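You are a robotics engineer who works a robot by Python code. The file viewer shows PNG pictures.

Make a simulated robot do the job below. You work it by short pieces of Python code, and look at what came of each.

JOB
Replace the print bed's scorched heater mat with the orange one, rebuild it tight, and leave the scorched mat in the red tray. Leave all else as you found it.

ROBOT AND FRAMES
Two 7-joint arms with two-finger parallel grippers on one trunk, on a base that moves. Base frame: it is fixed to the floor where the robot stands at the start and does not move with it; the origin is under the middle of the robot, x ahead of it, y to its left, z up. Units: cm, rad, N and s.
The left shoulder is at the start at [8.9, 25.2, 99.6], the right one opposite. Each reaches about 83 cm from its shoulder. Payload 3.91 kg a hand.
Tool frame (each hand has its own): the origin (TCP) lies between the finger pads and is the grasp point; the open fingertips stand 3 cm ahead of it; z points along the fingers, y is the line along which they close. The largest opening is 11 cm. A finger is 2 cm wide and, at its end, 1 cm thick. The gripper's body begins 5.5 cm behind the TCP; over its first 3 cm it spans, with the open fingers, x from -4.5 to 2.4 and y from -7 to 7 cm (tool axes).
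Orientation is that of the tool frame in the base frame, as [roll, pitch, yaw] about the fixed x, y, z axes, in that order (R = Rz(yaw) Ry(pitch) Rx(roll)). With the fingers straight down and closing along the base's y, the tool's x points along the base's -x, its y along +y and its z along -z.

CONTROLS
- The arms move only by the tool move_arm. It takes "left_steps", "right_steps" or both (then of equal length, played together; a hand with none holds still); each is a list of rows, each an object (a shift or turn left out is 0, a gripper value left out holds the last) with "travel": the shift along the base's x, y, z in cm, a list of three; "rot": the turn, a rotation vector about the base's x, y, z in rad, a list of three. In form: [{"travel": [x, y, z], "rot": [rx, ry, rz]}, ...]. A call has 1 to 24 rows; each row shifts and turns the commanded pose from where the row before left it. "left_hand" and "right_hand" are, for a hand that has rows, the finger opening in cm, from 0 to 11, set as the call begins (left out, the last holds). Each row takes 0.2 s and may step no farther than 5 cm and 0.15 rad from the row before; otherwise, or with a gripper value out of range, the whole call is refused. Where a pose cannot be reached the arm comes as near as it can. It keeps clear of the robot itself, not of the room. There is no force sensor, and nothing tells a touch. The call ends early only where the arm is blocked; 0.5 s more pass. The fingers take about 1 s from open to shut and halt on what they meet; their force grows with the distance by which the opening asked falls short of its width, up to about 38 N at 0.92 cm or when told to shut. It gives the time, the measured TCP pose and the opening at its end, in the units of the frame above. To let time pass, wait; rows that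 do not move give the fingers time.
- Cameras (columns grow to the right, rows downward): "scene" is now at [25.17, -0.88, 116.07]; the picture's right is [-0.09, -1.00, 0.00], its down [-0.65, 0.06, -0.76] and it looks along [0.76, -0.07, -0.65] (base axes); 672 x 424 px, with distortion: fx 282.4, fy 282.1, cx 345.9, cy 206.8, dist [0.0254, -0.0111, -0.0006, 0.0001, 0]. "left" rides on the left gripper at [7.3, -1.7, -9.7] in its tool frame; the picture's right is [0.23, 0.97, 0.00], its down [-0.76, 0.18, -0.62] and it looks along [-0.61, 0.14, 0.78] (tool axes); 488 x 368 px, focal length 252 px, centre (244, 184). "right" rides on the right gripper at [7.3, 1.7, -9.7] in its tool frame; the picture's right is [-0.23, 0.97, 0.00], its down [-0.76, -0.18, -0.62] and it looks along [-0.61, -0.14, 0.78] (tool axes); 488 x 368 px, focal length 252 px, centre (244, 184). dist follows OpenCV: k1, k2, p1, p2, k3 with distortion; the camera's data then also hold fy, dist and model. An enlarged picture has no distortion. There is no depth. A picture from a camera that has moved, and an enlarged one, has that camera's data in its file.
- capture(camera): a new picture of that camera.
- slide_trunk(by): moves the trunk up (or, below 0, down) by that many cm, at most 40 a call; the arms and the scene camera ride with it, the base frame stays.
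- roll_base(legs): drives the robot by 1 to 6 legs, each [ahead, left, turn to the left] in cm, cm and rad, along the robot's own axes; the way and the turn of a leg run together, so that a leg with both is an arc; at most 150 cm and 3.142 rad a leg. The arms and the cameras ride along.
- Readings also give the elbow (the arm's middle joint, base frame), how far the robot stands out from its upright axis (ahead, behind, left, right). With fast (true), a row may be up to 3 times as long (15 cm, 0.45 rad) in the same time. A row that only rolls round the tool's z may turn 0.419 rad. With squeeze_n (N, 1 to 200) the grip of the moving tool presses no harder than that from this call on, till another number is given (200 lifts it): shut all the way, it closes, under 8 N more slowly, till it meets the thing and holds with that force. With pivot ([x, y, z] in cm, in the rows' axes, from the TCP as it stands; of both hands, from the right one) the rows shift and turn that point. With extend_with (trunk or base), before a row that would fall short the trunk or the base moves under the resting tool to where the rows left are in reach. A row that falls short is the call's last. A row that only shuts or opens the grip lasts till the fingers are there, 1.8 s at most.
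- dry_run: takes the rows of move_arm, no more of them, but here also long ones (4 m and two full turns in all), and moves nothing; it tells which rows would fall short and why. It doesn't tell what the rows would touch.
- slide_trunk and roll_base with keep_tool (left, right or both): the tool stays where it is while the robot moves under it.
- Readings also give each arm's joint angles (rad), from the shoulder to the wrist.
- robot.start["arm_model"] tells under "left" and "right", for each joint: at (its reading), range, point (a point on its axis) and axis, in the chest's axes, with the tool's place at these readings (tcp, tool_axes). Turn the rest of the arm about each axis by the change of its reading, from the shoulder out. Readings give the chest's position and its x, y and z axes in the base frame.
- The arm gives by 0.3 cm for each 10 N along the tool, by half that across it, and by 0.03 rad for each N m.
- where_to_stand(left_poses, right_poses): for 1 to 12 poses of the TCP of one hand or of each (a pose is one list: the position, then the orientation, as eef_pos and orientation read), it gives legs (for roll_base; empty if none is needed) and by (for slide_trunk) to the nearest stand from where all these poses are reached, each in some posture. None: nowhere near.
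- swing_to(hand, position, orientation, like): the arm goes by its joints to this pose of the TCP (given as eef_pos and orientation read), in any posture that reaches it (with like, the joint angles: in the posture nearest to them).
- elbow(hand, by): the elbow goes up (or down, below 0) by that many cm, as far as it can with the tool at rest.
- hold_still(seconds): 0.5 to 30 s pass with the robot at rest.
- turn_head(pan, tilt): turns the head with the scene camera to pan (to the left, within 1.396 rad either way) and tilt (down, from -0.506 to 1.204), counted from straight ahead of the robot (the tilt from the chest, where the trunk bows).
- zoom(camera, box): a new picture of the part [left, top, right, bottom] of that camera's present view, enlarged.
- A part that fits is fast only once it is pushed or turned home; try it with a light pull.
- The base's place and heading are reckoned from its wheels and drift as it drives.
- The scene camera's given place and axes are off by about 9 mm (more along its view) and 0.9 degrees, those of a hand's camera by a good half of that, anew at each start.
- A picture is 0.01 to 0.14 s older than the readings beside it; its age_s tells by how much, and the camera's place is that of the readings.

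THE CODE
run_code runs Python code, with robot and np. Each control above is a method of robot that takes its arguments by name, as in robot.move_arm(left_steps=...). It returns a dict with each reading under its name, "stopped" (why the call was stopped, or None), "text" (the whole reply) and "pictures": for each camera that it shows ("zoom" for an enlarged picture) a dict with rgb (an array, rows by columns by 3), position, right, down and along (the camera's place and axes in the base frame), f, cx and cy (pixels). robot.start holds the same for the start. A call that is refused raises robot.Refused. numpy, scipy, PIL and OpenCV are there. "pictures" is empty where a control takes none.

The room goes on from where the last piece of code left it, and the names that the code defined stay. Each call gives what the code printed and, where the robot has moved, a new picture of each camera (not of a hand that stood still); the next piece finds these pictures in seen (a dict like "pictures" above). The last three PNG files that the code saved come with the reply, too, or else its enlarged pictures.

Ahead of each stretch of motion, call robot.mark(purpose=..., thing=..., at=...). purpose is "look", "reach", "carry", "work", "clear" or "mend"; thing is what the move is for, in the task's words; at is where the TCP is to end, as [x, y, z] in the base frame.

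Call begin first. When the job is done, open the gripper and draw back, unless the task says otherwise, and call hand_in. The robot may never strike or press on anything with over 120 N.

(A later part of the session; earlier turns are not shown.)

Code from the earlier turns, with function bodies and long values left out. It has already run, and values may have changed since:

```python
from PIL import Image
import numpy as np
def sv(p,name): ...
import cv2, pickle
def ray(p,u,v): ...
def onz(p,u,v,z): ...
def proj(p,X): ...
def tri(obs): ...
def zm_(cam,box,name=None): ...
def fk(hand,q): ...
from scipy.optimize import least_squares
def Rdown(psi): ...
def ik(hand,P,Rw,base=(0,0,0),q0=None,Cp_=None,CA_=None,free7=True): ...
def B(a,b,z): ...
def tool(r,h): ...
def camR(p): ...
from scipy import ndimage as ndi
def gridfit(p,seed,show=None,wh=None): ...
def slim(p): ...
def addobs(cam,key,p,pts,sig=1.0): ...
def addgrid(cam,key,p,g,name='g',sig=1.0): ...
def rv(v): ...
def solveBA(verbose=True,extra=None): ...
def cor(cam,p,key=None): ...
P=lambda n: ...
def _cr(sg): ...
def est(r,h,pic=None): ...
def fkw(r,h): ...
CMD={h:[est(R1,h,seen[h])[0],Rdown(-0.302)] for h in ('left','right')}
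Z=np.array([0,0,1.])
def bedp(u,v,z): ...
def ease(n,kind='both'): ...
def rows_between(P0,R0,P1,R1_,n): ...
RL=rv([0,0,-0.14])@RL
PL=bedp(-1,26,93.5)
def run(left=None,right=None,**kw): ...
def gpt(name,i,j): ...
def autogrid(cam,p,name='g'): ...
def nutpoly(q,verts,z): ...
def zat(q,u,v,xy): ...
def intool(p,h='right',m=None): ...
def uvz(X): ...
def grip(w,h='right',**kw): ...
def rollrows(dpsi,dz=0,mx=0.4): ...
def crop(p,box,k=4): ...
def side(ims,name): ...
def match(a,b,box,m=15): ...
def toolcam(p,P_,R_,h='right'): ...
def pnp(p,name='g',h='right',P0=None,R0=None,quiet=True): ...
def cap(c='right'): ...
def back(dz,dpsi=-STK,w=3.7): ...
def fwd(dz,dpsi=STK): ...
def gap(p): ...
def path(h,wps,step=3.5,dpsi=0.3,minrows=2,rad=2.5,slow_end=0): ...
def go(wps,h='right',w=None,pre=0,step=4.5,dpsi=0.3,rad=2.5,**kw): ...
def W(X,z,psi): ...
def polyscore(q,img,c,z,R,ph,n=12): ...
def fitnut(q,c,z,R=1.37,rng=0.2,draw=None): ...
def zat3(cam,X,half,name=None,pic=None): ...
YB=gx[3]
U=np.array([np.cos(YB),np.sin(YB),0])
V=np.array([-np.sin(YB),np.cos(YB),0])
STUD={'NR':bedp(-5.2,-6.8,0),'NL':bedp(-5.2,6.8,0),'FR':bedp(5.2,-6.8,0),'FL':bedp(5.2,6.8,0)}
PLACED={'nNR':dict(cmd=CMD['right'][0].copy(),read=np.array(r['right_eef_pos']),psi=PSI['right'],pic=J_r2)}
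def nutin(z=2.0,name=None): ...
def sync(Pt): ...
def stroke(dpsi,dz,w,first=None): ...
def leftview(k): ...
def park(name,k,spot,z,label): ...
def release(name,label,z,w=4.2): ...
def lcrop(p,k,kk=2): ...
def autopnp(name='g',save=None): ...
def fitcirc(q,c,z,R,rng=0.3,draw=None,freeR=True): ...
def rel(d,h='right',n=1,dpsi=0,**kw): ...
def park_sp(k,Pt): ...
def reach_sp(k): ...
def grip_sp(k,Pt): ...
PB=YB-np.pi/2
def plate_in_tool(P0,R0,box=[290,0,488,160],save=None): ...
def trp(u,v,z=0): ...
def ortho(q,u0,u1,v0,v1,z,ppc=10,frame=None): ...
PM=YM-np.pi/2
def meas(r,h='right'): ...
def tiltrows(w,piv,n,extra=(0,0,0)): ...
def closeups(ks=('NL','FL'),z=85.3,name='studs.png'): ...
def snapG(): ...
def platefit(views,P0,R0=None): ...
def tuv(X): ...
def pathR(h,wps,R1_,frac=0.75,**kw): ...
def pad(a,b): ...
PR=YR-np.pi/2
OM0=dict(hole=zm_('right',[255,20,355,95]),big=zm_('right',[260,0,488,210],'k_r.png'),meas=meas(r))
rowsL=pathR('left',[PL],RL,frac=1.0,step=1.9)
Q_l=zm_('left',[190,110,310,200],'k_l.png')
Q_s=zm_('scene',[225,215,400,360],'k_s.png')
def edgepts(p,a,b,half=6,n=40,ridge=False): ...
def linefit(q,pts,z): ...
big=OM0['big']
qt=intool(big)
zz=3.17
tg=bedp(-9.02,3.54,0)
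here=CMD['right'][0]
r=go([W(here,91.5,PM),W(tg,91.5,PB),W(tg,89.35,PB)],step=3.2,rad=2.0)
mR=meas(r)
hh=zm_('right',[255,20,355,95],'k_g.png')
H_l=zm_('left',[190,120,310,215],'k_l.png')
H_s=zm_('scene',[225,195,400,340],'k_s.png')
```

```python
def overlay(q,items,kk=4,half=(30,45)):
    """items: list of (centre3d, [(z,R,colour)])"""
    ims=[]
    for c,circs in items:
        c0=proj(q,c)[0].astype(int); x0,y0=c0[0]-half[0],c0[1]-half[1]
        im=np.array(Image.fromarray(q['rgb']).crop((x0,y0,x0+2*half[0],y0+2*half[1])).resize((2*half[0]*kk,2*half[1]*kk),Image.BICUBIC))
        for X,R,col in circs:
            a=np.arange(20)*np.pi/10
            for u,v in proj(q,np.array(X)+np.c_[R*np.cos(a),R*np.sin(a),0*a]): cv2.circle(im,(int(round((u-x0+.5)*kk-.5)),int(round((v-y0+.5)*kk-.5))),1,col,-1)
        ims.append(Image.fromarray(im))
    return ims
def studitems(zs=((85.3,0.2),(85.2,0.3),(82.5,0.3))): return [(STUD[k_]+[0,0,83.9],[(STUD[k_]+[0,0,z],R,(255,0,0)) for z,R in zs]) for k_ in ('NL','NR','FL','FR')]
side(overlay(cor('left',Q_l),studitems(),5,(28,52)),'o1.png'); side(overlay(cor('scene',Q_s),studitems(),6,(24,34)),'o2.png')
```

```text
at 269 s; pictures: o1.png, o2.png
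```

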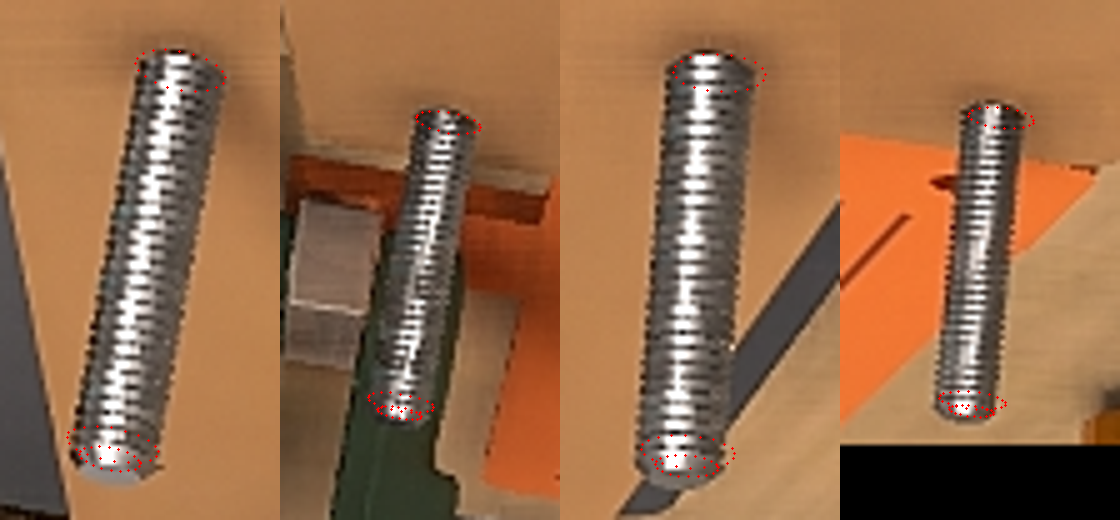

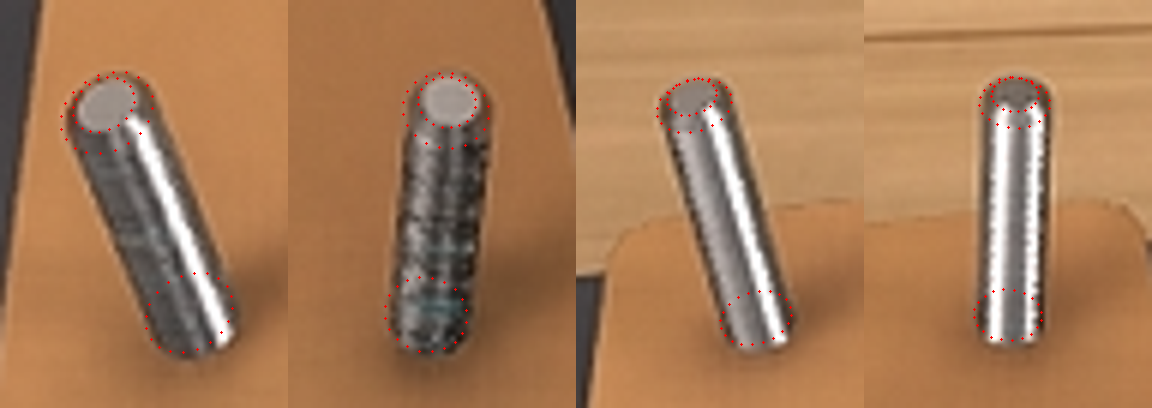

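```python
HU=5.18; HV=6.8; ZTIP=85.33; ZBASE=82.47
HM={'NL':np.array([-HU,HV,0]),'NR':np.array([-HU,-HV,0]),'FR':np.array([HU,-HV,0]),'FL':np.array([HU,HV,0])}
STUD={k_:bedp(*v) for k_,v in HM.items()}
def adj(q,x):
    R0=camR(q); o=dict(q); o['position']=q['position']+R0@x[:3]; o['right'],o['down'],o['along']=(R0@rv(x[3:])).T; return o
def refine(q,X,uv,sig=0.4,pr=(0.1,0.002),x0=None):
    x0=np.zeros(6) if x0 is None else x0
    s=least_squares(lambda x:np.r_[(proj(adj(q,x),X)-uv).ravel()/sig,(x-x0)/np.repeat(pr,3)],x0,loss='soft_l1',f_scale=2)
    return adj(q,s.x),s.x,(proj(adj(q,s.x),X)-uv)
ks=('NL','NR','FL','FR'); XS=np.array([STUD[k_]+[0,0,z] for k_ in ks for z in (ZTIP,ZBASE)])
REF={}
REF['left']=refine(cor('left',Q_l),XS,np.array([(104.7,220.3),(118.8,140.7),(123.1,329.8),(132.7,270.1),(419.5,265.8),(425.7,185.1),(349.3,362.3),(355.2,302.1)]),pr=(0.15,0.003))
REF['scene']=refine(cor('scene',Q_s),XS,np.array([(165.3,247.3),(179.2,282.5),(498.4,208.8),(495.0,244.9),(187.7,56.9),(198.8,94.3),(459.9,31.4),(459.1,68.8)]),pr=(0.15,0.003))
for c in REF: print(c,REF[c][1].round(4),np.abs(REF[c][2]).max().round(2))
def gm(a):
    a=ndi.gaussian_filter(a.astype(np.float32),(0.8,0.8,0)); g=np.sqrt(sum(ndi.sobel(a[...,k],0)**2+ndi.sobel(a[...,k],1)**2 for k in range(3))); return np.sqrt(g+4).astype(np.float32)
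def anchor(cam,p,pts,half=14,m=7,verbose=True):
    qr=REF[cam][0]; q=adj(cor(cam,p),REF[cam][1]); Gr=gm(qr['rgb']); Gc=gm(p['rgb']); X=[];uv=[];sc_=[]
    k_=p['f']/qr['f']
    for ur,vr,z in pts:
        Xw=onz(qr,ur,vr,z); c=proj(q,Xw)[0]
        yy,xx=np.mgrid[-half-m:half+m+1,-half-m:half+m+1]
        if not(half<c[0]<Gc.shape[1]-half and half<c[1]<Gc.shape[0]-half): continue
        S=ndi.map_coordinates(Gc,[c[1]+yy*k_,c[0]+xx*k_],order=1,mode='nearest'); T=ndi.map_coordinates(Gr,[vr+yy[m:-m,m:-m],ur+xx[m:-m,m:-m]],order=1,mode='nearest')
        R=cv2.matchTemplate(S,T,cv2.TM_CCOEFF_NORMED); j,i=np.unravel_index(R.argmax(),R.shape)
        if R.max()<0.6 or i in(0,2*m) or j in(0,2*m): continue
        sub=lambda a,b,c:0.5*(a-c)/(a-2*b+c)
        d=np.array([i-m+sub(*R[j,i-1:i+2]),j-m+sub(*R[j-1:j+2,i])]); X.append(Xw); uv.append(c+d*k_); sc_.append((round(float(R.max()),2),d.round(1).tolist()))
    o,x,e=refine(q,np.array(X),np.array(uv))
    if verbose: print(cam,'anchor',sc_,'res',np.abs(e).max().round(2))
    return o
AL=[(130,72,80.3),(432,113,80.3),(82,110,82.3),(470,163,82.3),(118,146,82.6),(425,190,82.6)]
AS=[(570,345,79.3),(122,403,79.3),(524,272,82.3),(152,316,82.3),(500,282,81),(188,325,81),(500,62,79.7),(163,94,79.7)]
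ql=anchor('left',H_l,AL); qs=anchor('scene',H_s,AS)
def holes(q,keys,z,draw,rng=0.3):
    out={}
    for k_ in keys:
        x,f=fitcirc(q,STUD[k_],z,0.365,rng=rng,freeR=False); X=np.array([x[0],x[1],z]); out[k_]=proj(q,X)[0]
        draw+=overlay(q,[(X,[(X,0.365,(0,255,0))])],4,(22,22))
    return out
ims=[]; zt_=mR[2]-3.17
hl=holes(ql,ks,zt_,ims,0.5); hs=holes(qs,('NR','FR'),zt_,ims); side(ims,'o1.png'); print(hl,hs)
Pp,Rp=platefit([(ql,hl),(qs,hs)],bedp(0,0,zt_))
for k_ in ks: print(k_,(uvz(Pp+Rp@HM[k_])-HM[k_]).round(3))
qt=intool(hh); zs=3.17+(Pp+Rp@HM['NL'])[2]-ZTIP
xh=fitcirc(qt,(3.26,3.82),3.17,0.365,freeR=False)[0]; print('hole',xh.round(3),'stud tip',onz(qt,232,187,zs).round(3))
```

```text
left [-0.0324 -0.0133 -0.0326  0.0005  0.0016 -0.0002] 0.29
scene [-0.0309 -0.0954  0.0628 -0.002   0.0002 -0.0002] 0.42
left anchor [(0.8, [-0.3, 0.0]), (0.87, [-0.2, 0.1]), (0.87, [-0.4, -0.4]), (0.95, [-0.0, -0.0]), (0.9, [-0.3, -0.3]), (0.88, [-0.2, -0.2])] res 0.23
scene anchor [(0.84, [-0.0, -0.1]), (0.79, [0.2, 0.2])] res 0.16
{'NL': array([101.13943216, 198.48684602]), 'NR': array([120.27170665, 295.29567237]), 'FL': array([402.68491601, 241.40475124]), 'FR': array([337.13725699, 325.96014588])} {'NR': array([502.74039401, 253.01342787]), 'FR': array([462.59877634,  73.51022735])}
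plate uvz [-0.157 -0.063 86.355] rot about u,v,z [-0.0002  0.0021 -0.0013] rms px 0.23
NL [-0.148 -0.057 86.365]
NR [-0.165 -0.057 86.368]
FL [-0.148 -0.07  86.342]
FR [-0.165 -0.07  86.346]
hole [3.265 3.818 0.365] stud tip [3.248 3.964 4.205]
at 269 s; pictures: o1.png
```

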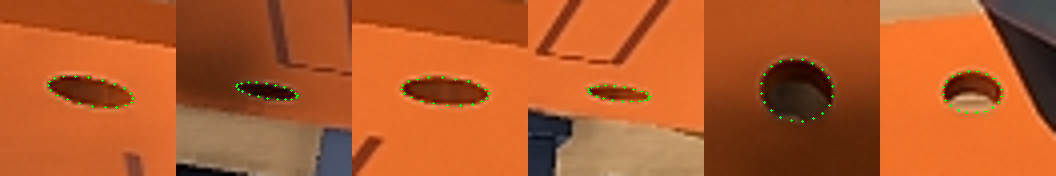

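```python
def check(z,lk=('NL','NR','FL','FR'),sk=('NR','FR'),lbox=[190,120,310,215],sbox=[225,195,400,340],rng=0.3):
    pl=zm_('left',lbox,'k_l.png'); ps=zm_('scene',sbox)
    ql=anchor('left',pl,AL); qs=anchor('scene',ps,AS); ims=[]
    hl=holes(ql,lk,z,ims,rng+0.15); hs=holes(qs,sk,z,ims,rng); side(ims,'o1.png')
    Pp,Rp=platefit([(ql,hl),(qs,hs)],bedp(0,0,z))
    print({k_:(uvz(Pp+Rp@HM[k_])-HM[k_]).round(3).tolist() for k_ in ks})
    return Pp,Rp,pl,ps
r=rel(0.15*U+0.02*V-0.42*Z,n=2)
Pp,Rp,_,_=check(85.93)
hh=zm_('right',[255,20,355,95],'k_g.png'); qt=intool(hh); zs=3.17+(Pp+Rp@HM['NL'])[2]-ZTIP
print('hole',fitcirc(qt,(3.26,3.82),3.17,0.365,freeR=False)[0].round(3),'stud',fitcirc(qt,(3.26,3.82),zs,0.2,freeR=False,rng=0.15)[0].round(3),proj(qt,[3.265,3.818,zs]))
```

```text
right t 270.0 cmd [60.64  0.93 88.93] psi -1.856 err [-0.1   0.04 -0.06] [ 0.002   0.0032 -0.0004] w 0.94 q [ 2.38  0.12 -1.48  1.8  -1.37  1.63  0.11]
left anchor [(0.79, [0.0, 0.0]), (0.84, [0.2, 0.1]), (0.87, [-0.3, -0.3]), (0.91, [0.0, -0.1]), (0.85, [-0.1, -0.3]), (0.85, [-0.0, 0.2])] res 0.2
scene anchor [(0.83, [-0.1, -0.3]), (0.79, [0.3, 0.3])] res 0.24
plate uvz [ 0.077  0.02  85.793] rot about u,v,z [ 0.0006  0.0034 -0.0023] rms px 0.28
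{'NL': [0.092, 0.032, 85.815], 'NR': [0.061, 0.032, 85.806], 'FL': [0.092, 0.008, 85.78], 'FR': [0.061, 0.008, 85.772]}
hole [3.266 3.817 0.365] stud [3.226 3.735 0.2  ] [[227.81628506 201.61000176]]
at 270 s; pictures: scene, right, k_l.png, o1.png, k_g.png
```

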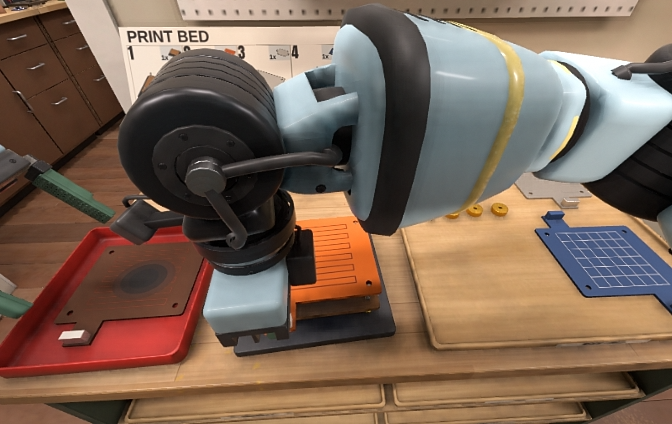

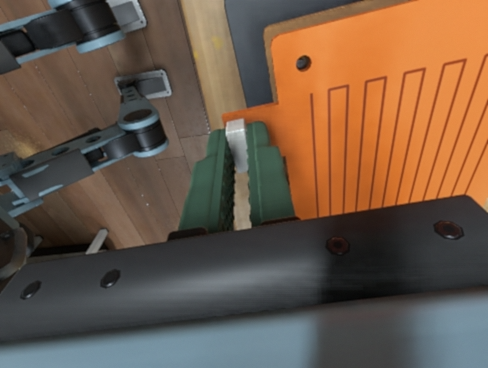

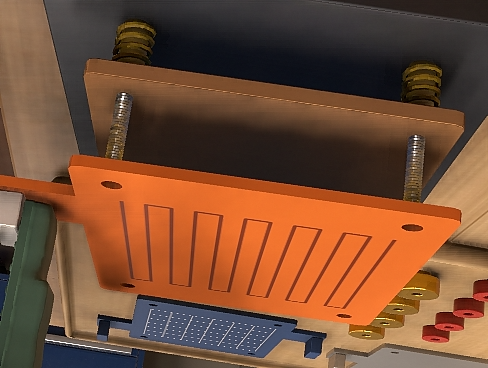

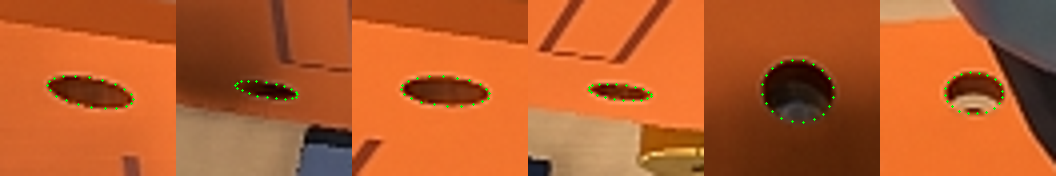

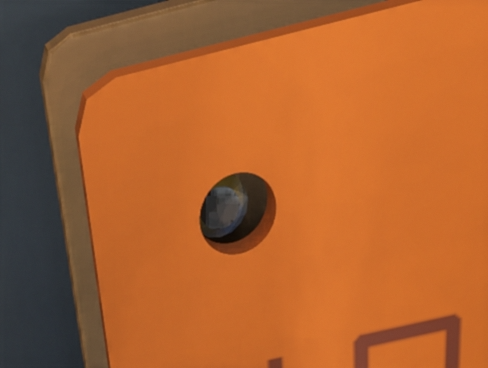

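```python
rows=[dict(travel=(-0.06*U-0.025*V).tolist(),rot=[0,0,0.001])]+[dict(travel=[0,0,-d]) for d in (0.1,0.2,0.25,0.3)]
r=run(right=rows)
sv(zm_('left',[190,120,310,215]),'k_l.png'); sv(zm_('scene',[300,205,400,320]),'k_s.png')
hh=zm_('right',[255,20,355,95],'k_g.png')
```

```text
right t 271.3 cmd [60.57  0.92 88.08] psi -1.855 err [0.02 0.04 0.12] [ 0.002   0.0032 -0.0014] w 0.94 q [ 2.37  0.12 -1.5   1.82 -1.39  1.62  0.12]
at 271 s; pictures: scene, right, k_l.png, k_s.png, k_g.png
```

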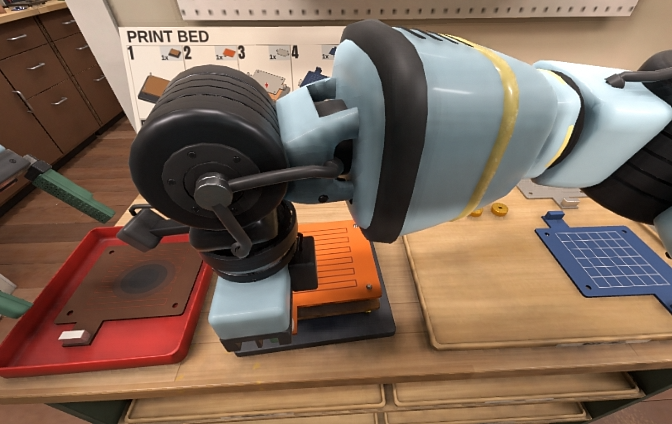

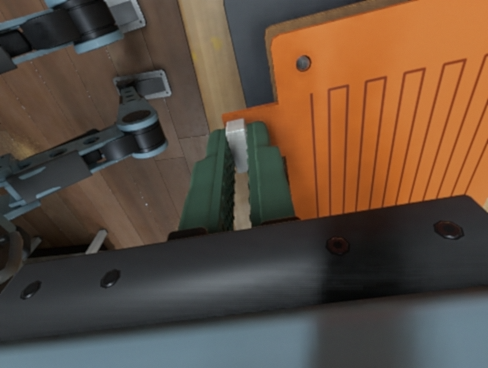

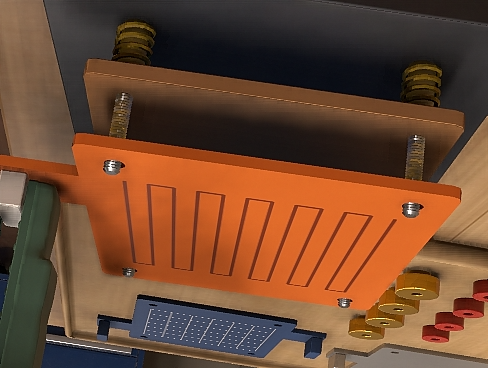

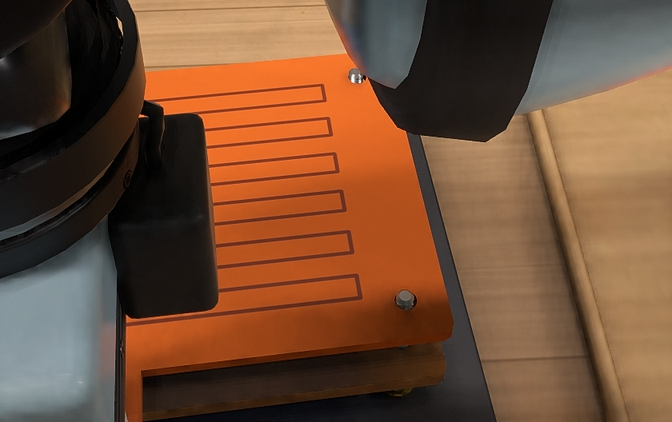

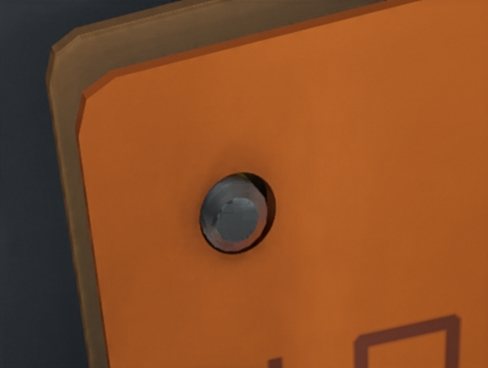

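```python
r=run(right=[dict(travel=[0,0,-d]) for d in (0.3,0.45,0.5,0.45,0.25,0.13)])
pa=zm_('left',[190,110,310,200])
robot.mark(purpose='clear',thing='orange heater mat',at=[*tg[:2].round(1).tolist(),91])
r=grip(3.0)
pb=zm_('left',[190,110,310,200]); side([Image.fromarray(x['rgb']) for x in (pa,pb)],'cmp.png')
print(uvz(meas(r)).round(2))
```

```text
right t 272.9 cmd [60.57  0.92 86.  ] psi -1.855 err [ 0.09  0.15 -0.  ] [ 0.002   0.0032 -0.0014] w 0.94 q [ 2.33  0.12 -1.52  1.83 -1.42  1.6   0.12]
right t 273.5 cmd [60.57  0.92 86.  ] psi -1.855 err [0.08 0.13 0.01] [ 0.002   0.0032 -0.0014] w 3.0 q [ 2.33  0.12 -1.52  1.83 -1.42  1.6   0.12]
[-9.03  3.65 86.05]
at 274 s; pictures: scene, right, cmp.png
```

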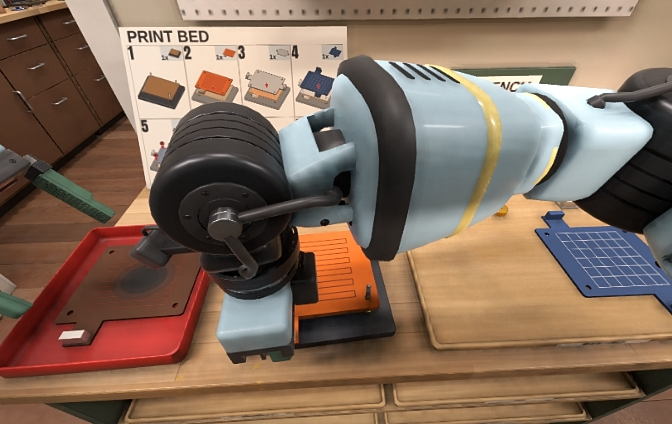

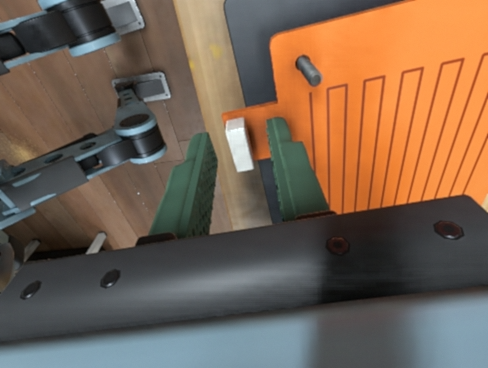

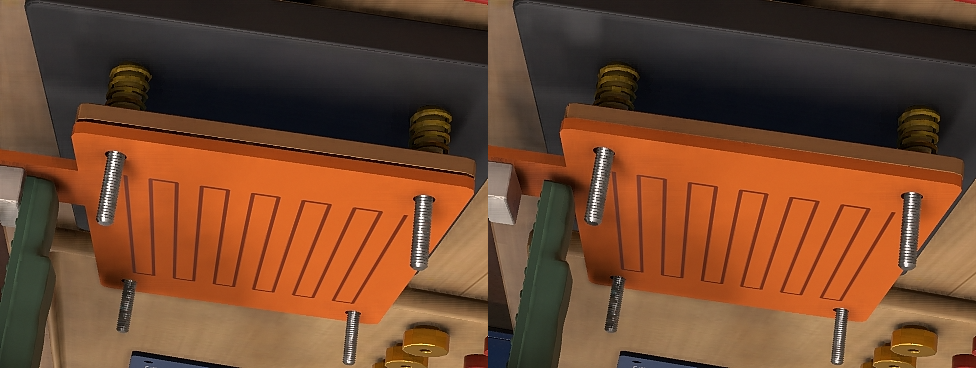

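```python
g=PLACED['grey']['meas']; print(g)
robot.mark(purpose='reach',thing='grey plate',at=g.round(1).tolist())
here=CMD['right'][0]
r=go([W(here,91,PB),W(g,89.5,PM),W(g,g[2]+0.05,PM)],rad=2.0)
m=meas(r); print(m.round(2))
pb=zm_('right',[170,95,320,208],'k_r.png'); ph=zm_('right',[255,0,355,75],'k_g.png')
def greyin(ph,pf):
    """right holes of the grey plate in the tool frame for a few depths"""
    for z in (3.1,3.25,3.4):
        a=fitcirc(intool(ph),(5.2,3.75),z,0.365,freeR=False,rng=0.5)[0]; b=fitcirc(intool(pf),(-5.2,3.75),z,0.365,freeR=False,rng=0.5)[0]
        print(z,a[:2].round(3),b[:2].round(3),'span',np.linalg.norm(a[:2]-b[:2]).round(3),'mid',((a+b)/2)[:2].round(3),'ang',np.arctan2(*(a-b)[:2][::-1]).round(4))
pf=zm_('right',[270,160,355,224]); greyin(ph,pf)
print(match(PLACED['grey']['blk'],pb,(160,50,260,130),25),match(PLACED['grey']['stud'],ph,(160,10,270,135),30))
```

```text
[ 65.22192259 -55.12662902  82.36511983]
right t 277.8 cmd [ 65.22 -55.13  82.42] psi -1.939 err [ 0.04 -0.03 -0.11] [-0.0028 -0.0017  0.0078] w 3.0 q [ 2.2   0.94 -1.51  1.12 -1.6   1.62 -1.33]
[ 65.19 -55.13  82.36]
3.1 [5.343 3.863] [-5.418  4.23 ] span 10.767 mid [-0.038  4.046] ang -0.0341
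3.25 [5.326 3.889] [-5.182  4.171] span 10.511 mid [0.072 4.03 ] ang -0.0267
3.4 [5.309 3.916] [-5.322  4.205] span 10.635 mid [-0.006  4.061] ang -0.0271
(np.float64(4.41), np.float64(-7.54), 0.98) (np.float64(11.3), np.int64(-10), 0.84)
at 278 s; pictures: scene, right, k_r.png, k_g.png
```

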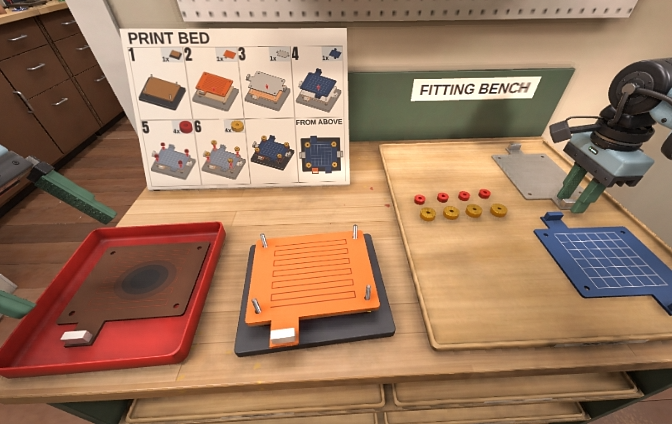

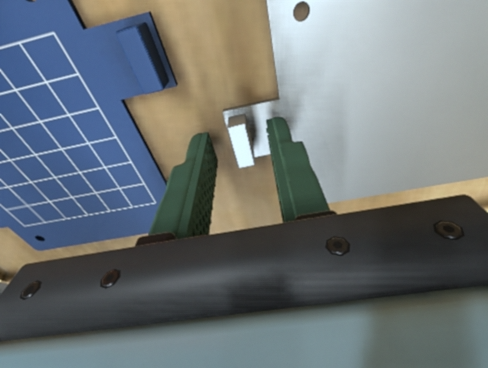

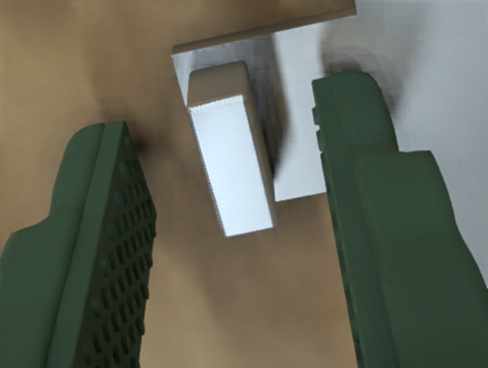

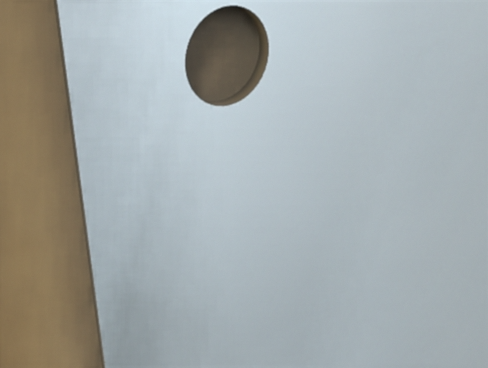

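```python
qt=intool(pb); C4=np.array([onz(qt,u,v,1.87) for u,v in [(187,107),(245,94),(275,229),(224,238)]]); print(C4.round(2),C4.mean(0).round(2))
c=C4.mean(0); corr=CMD['right'][1]@np.array([c[0]-0.03,c[1],0])*0.9+[0,0,-0.08]
r=rel(corr); r=grip(0)
def greyin(z=3.15):
    ph=zm_('right',[255,0,355,75]); pf=zm_('right',[270,160,355,224]); ims=[]
    for zz in (z-0.1,z,z+0.1):
        d=ims if zz==z else None
        a=fitcirc(intool(ph),(5.2,3.8),zz,0.365,freeR=False,rng=0.4,draw=d)[0]; b=fitcirc(intool(pf),(-5.2,3.8),zz,0.365,freeR=False,rng=0.4,draw=d)[0]
        print(round(zz,2),a[:2].round(3),b[:2].round(3),'span',np.linalg.norm(a[:2]-b[:2]).round(3),'mid',((a+b)/2)[:2].round(3),'ang',np.arctan2(*(a-b)[:2][::-1]).round(4))
    side(ims,'k_g.png'); return ph,pf
GH0=greyin(); print(meas(r).round(2))
```

```text
[[ 1.49 -0.32  1.87]
 [ 1.5   0.58  1.87]
 [-1.02  0.55  1.87]
 [-1.   -0.34  1.87]] [0.24 0.12 1.87]
right t 278.2 cmd [ 65.39 -54.99  82.34] psi -1.939 err [-0.21 -0.02  0.12] [-0.0028 -0.0017  0.0058] w 3.0 q [ 2.2   0.94 -1.51  1.12 -1.6   1.62 -1.32]
right t 279.0 cmd [ 65.39 -54.99  82.34] psi -1.939 err [-0.21 -0.01  0.12] [-0.0028 -0.0017  0.0058] w 0.95 q [ 2.2   0.94 -1.51  1.12 -1.6   1.62 -1.32]
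3.05 [5.124 3.774] [-5.035  3.729] span 10.158 mid [0.045 3.752] ang 0.0044
3.15 [5.111 3.791] [-5.128  3.746] span 10.239 mid [-0.009  3.769] ang 0.0044
3.25 [5.098 3.809] [-5.221  3.763] span 10.319 mid [-0.062  3.786] ang 0.0044
[ 65.22 -54.96  82.35]
at 279 s; pictures: scene, right, k_g.png
```

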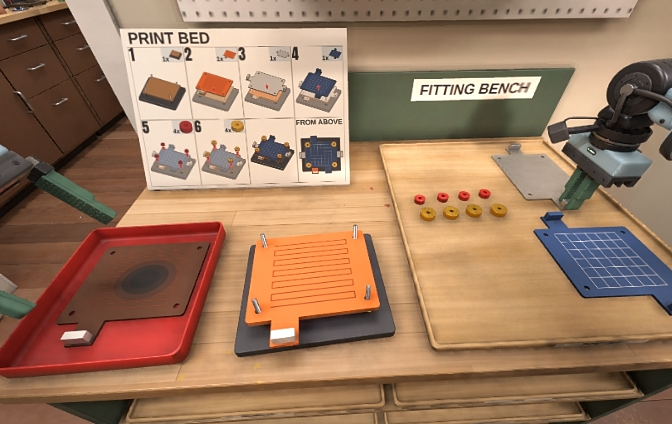

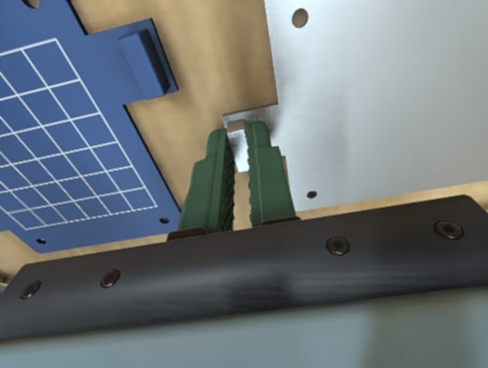

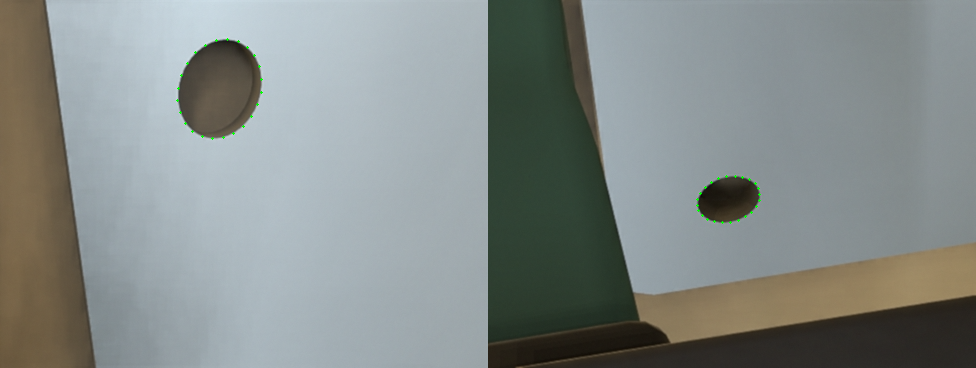

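```python
sync(meas(r)); tg=bedp(-0.09,-10.59,0)
robot.mark(purpose='carry',thing='grey plate',at=[*tg[:2].round(1).tolist(),86.5])
here=CMD['right'][0]
rows=path('right',[W(here,89.5,PM),W(tg-7*V,92.5,YB),W(tg,92.3,YB),W(tg,90.6,YB)],step=3.2,dpsi=0.14,rad=2.5); print(len(rows))
r=run(right=rows); m=meas(r); print(uvz(m).round(2))
GH1=greyin(3.4)
H_l=zm_('left',[185,125,315,230],'k_l.png'); H_s=zm_('scene',[215,180,405,355],'k_s.png')
```

```text
19
right t 283.2 cmd [ 65.08 -15.12  90.6 ] psi -0.285 err [0.03 0.17 0.02] [-0.0078  0.0002  0.0048] w 0.95 q [ 2.34  0.48 -1.44  1.78 -1.41  1.74 -1.84]
[ -0.1  -10.42  90.55]
3.3 [5.104 3.789] [-5.209  3.757] span 10.314 mid [-0.052  3.773] ang 0.0031
3.4 [5.091 3.806] [-5.303  3.774] span 10.394 mid [-0.106  3.79 ] ang 0.0031
3.5 [5.078 3.824] [-5.397  3.791] span 10.475 mid [-0.159  3.807] ang 0.0031
at 283 s; pictures: scene, right, k_g.png, k_l.png, k_s.png
```

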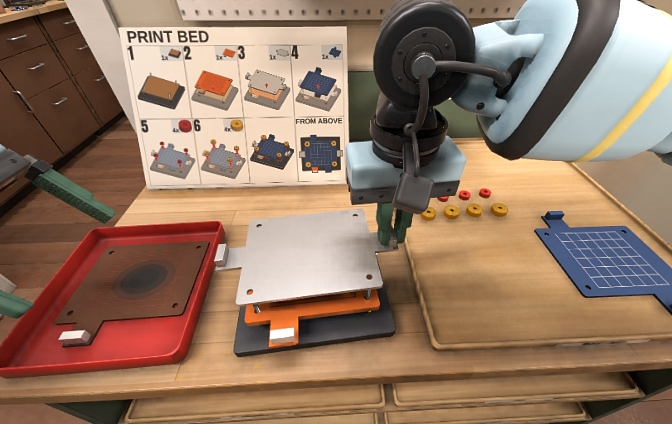

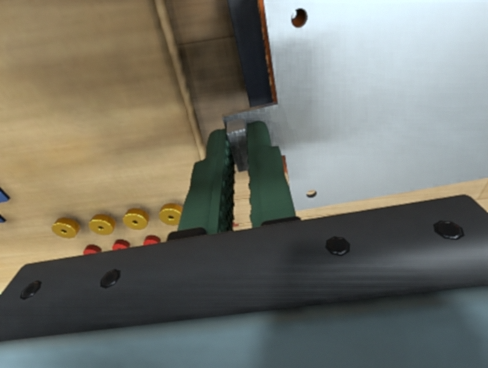

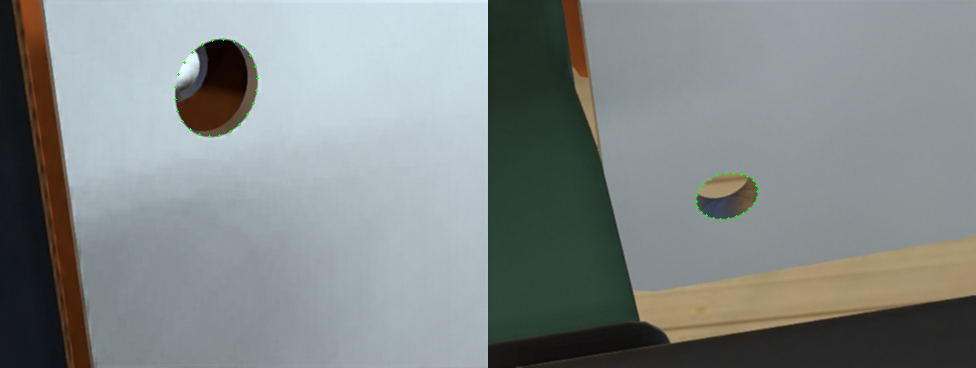

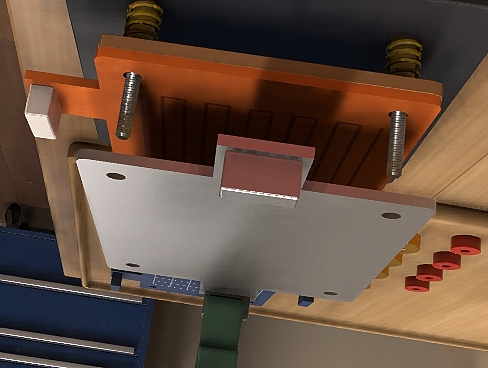

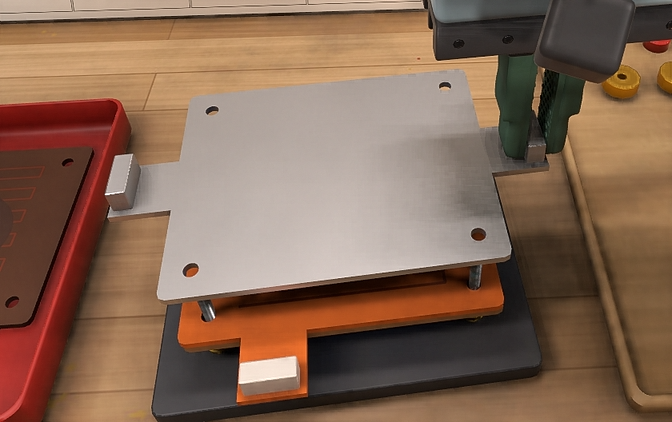

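```python
AL=[(130,72,80.3),(432,113,80.3),(33,16,79.3),(105,214,85.2),(420,259,85.2),(84,105,82.1),(470,158,82.1)]
AS=[(570,345,79.3),(122,403,79.3),(188,325,81),(500,284,81),(118,385,79.7)]
ql=anchor('left',H_l,AL); qs=anchor('scene',H_s,AS)
def holes2(q,seeds,z,draw):
    out={}
    for k_,uv in seeds.items():
        x,f=fitcirc(q,onz(q,*uv,z),z,0.365,rng=0.12,freeR=False); X=np.array([x[0],x[1],z]); out[k_]=proj(q,X)[0]
        draw+=overlay(q,[(X,[(X,0.365,(0,255,0))])],4,(18,18))
    return out
ims=[]
hl=holes2(ql,dict(NL=(116,176),FL=(392,215.5),NR=(132,264),FR=(330,293)),87,ims); hs=holes2(qs,dict(NL=(191,270),NR=(478,234),FR=(445,87.5),FL=(212,111)),87,ims); side(ims,'o1.png')
Pp,Rp=platefit([(ql,hl),(qs,hs)],bedp(0,0,87))
print({k_:(uvz(Pp+Rp@HM[k_])-HM[k_]).round(3).tolist() for k_ in ks})
```

```text
left anchor [(0.9, [-0.2, 0.0]), (0.69, [-0.1, 0.0]), (0.9, [-0.9, -0.2]), (0.93, [-0.0, -0.0])] res 0.13
scene anchor [(0.82, [0.2, -0.2]), (0.66, [6.4, 5.9]), (0.96, [-0.3, -0.2])] res 4.58
plate uvz [ 0.039  0.047 87.051] rot about u,v,z [-0.0188 -0.0009 -0.    ] rms px 0.48
{'NL': [0.039, 0.046, 86.918], 'NR': [0.038, 0.049, 87.174], 'FL': [0.039, 0.046, 86.927], 'FR': [0.038, 0.048, 87.183]}
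at 283 s; pictures: o1.png
```

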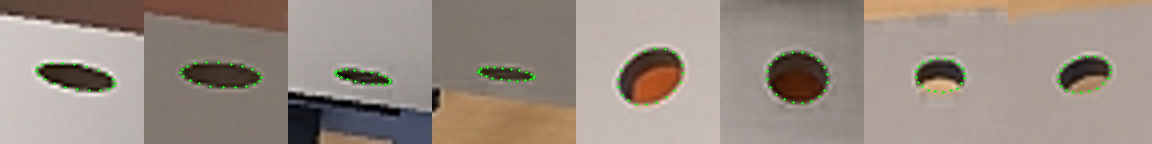

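```python
AS=[(570,345,79.3),(122,403,79.3),(118,385,79.7)]
r=run(right=tiltrows(0.019*U,[0,0,-3.3],3,extra=-0.03*U-0.04*V-1.22*Z))
Pp,Rp,pl,ps=check(86.0,sk=ks,sbox=[215,190,405,360],rng=0.25); sv(ps,'k_s.png')
```

```text
right t 284.0 cmd [ 65.02 -15.21  89.38] psi -0.285 err [-0.03  0.01 -0.17] [-0.0034  0.0041  0.0018] w 0.95 q [ 2.31  0.5  -1.44  1.8  -1.43  1.71 -1.84]
left anchor [(0.81, [0.0, 0.1]), (0.88, [0.3, 0.1]), (0.89, [-0.3, -0.1]), (0.94, [0.0, 0.1])] res 0.19
scene anchor [(0.9, [-0.0, -0.1]), (0.97, [-0.2, 0.0]), (0.96, [-0.4, -0.0])] res 0.08
plate uvz [ 0.019 -0.19  85.959] rot about u,v,z [ 0.0003  0.0056 -0.0009] rms px 0.26
{'NL': [0.025, -0.185, 85.991], 'NR': [0.013, -0.185, 85.986], 'FL': [0.025, -0.195, 85.933], 'FR': [0.012, -0.195, 85.928]}
at 284 s; pictures: scene, right, k_l.png, o1.png, k_s.png
```

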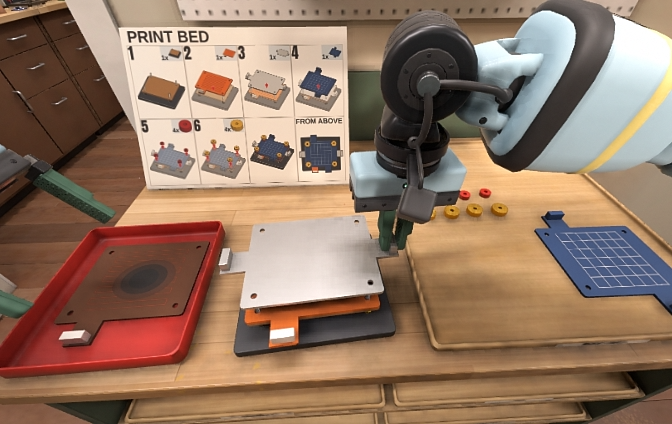

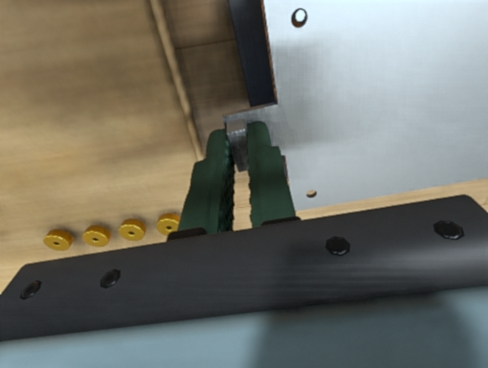

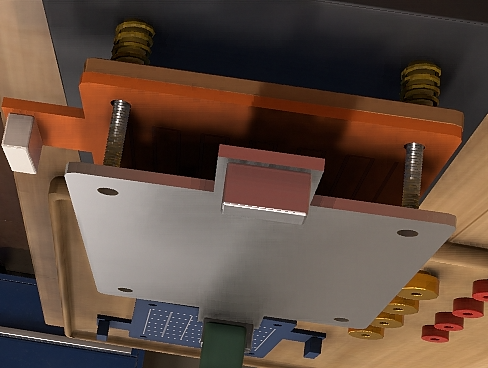

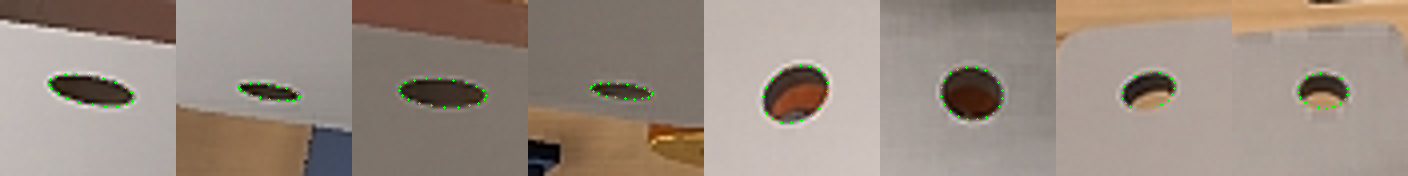

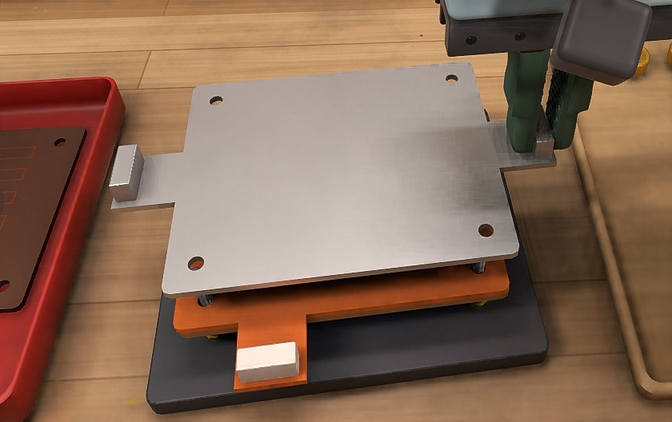

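```python
r=rel(0.16*V-0.015*U-0.1*Z)
Pp,Rp,pl,ps=check(85.86,sk=ks,sbox=[215,190,405,360],rng=0.25)
sv(zm_('right',[255,0,355,75]),'k_g.png')
```

```text
right t 284.5 cmd [ 65.05 -15.05  89.28] psi -0.285 err [0.03 0.05 0.22] [-0.0039  0.0022  0.0018] w 0.95 q [ 2.31  0.49 -1.44  1.8  -1.43  1.71 -1.84]
left anchor [(0.78, [0.1, -0.2]), (0.85, [0.3, -0.1]), (0.88, [-0.3, -0.5]), (0.93, [0.2, -0.2])] res 0.17
scene anchor [(0.9, [0.1, -0.1]), (0.98, [-0.1, -0.0]), (0.97, [-0.2, -0.0])] res 0.07
plate uvz [ 0.032  0.006 85.979] rot about u,v,z [-0.      0.0051  0.    ] rms px 0.27
{'NL': [0.032, 0.006, 86.005], 'NR': [0.032, 0.006, 86.006], 'FL': [0.032, 0.006, 85.952], 'FR': [0.032, 0.006, 85.953]}
at 285 s; pictures: scene, k_l.png, o1.png, k_g.png
```

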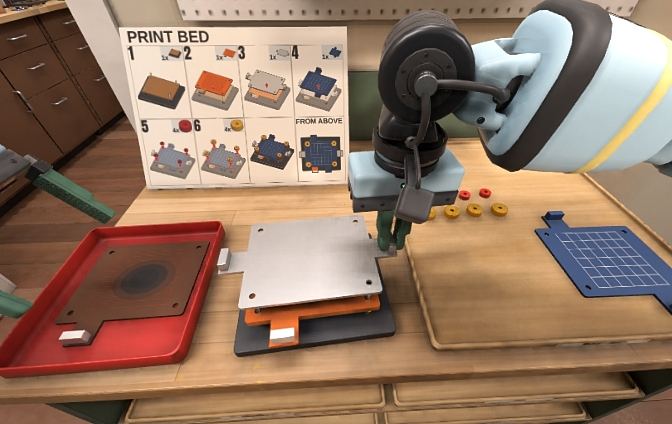

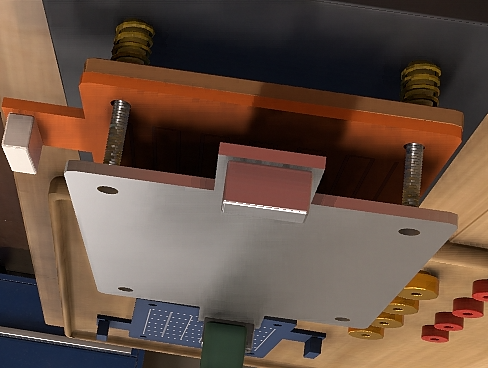

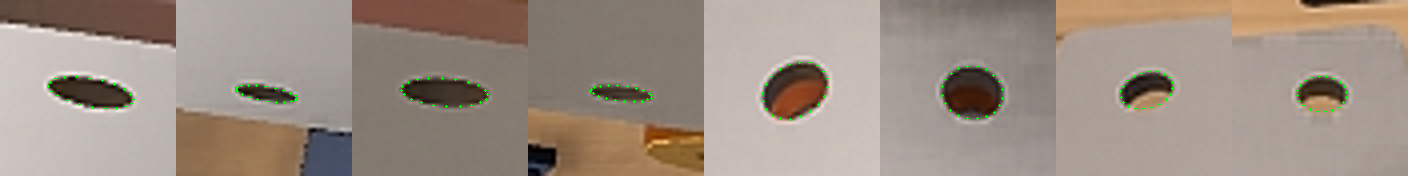

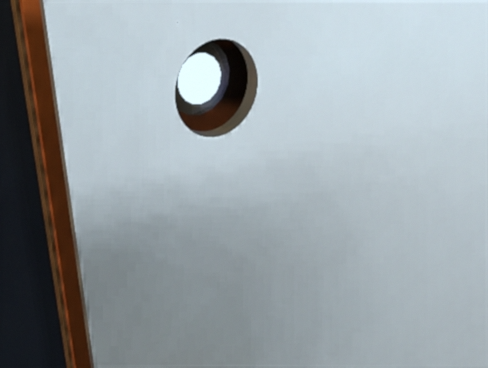

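```python
r=run(right=[dict(travel=(-0.02*U-0.15*Z).tolist())]+[dict(travel=[0,0,-d]) for d in (0.2,0.2,0.25,0.3)])
sv(zm_('left',[190,120,310,215]),'k_l.png'); sv(zm_('scene',[215,190,405,360]),'k_s.png'); sv(zm_('right',[255,0,355,75]),'k_g.png')
```

```text
right t 285.8 cmd [ 65.03 -15.05  88.18] psi -0.285 err [0.17 0.16 0.17] [-0.004   0.0022  0.0038] w 0.95 q [ 2.29  0.49 -1.45  1.8  -1.45  1.7  -1.84]
at 286 s; pictures: scene, right, k_l.png, k_s.png, k_g.png
```

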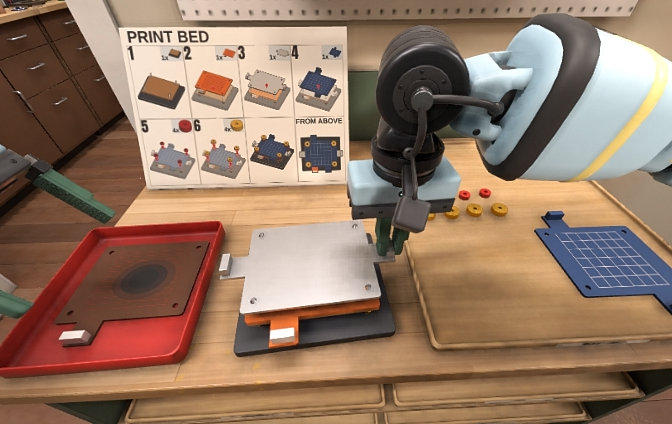

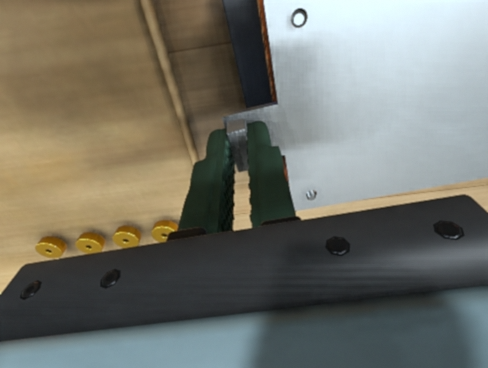

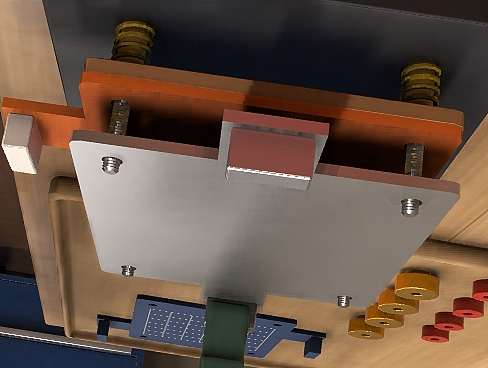

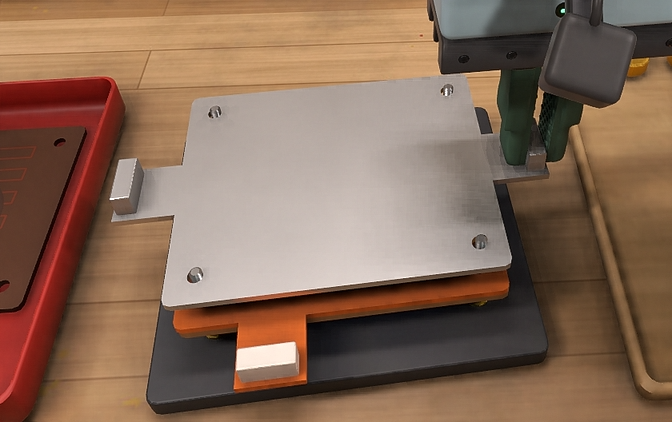

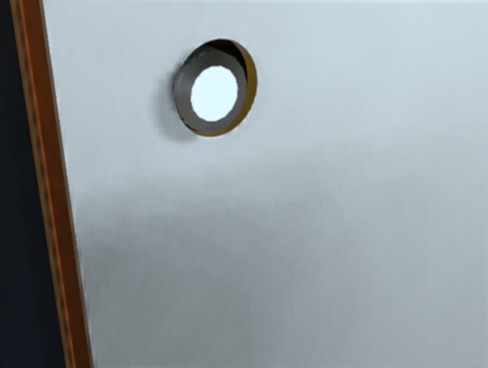

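```python
r=run(right=[dict(travel=(-0.03*V-0.3*Z).tolist())]+[dict(travel=[0,0,-d]) for d in (0.45,0.45,0.3,0.17)])
pa=zm_('left',[190,110,310,200])
robot.mark(purpose='clear',thing='grey plate',at=[*tg[:2].round(1).tolist(),91])
r=grip(3.0)
pb=zm_('left',[190,110,310,200]); side([Image.fromarray(x['rgb']) for x in (pa,pb)],'cmp.png')
print(uvz(meas(r)).round(2)); sv(zm_('scene',[220,205,405,360]),'k_s.png')
```

```text
right t 287.3 cmd [ 65.02 -15.08  86.51] psi -0.285 err [0.17 0.08 0.07] [-0.0004  0.0001  0.0018] w 0.95 q [ 2.26  0.5  -1.46  1.82 -1.48  1.67 -1.84]
right t 287.8 cmd [ 65.02 -15.08  86.51] psi -0.285 err [0.18 0.09 0.09] [-0.0023  0.0007  0.0028] w 3.04 q [ 2.26  0.5  -1.46  1.82 -1.48  1.68 -1.84]
[  0.02 -10.52  86.53]
at 288 s; pictures: scene, right, cmp.png, k_s.png
```

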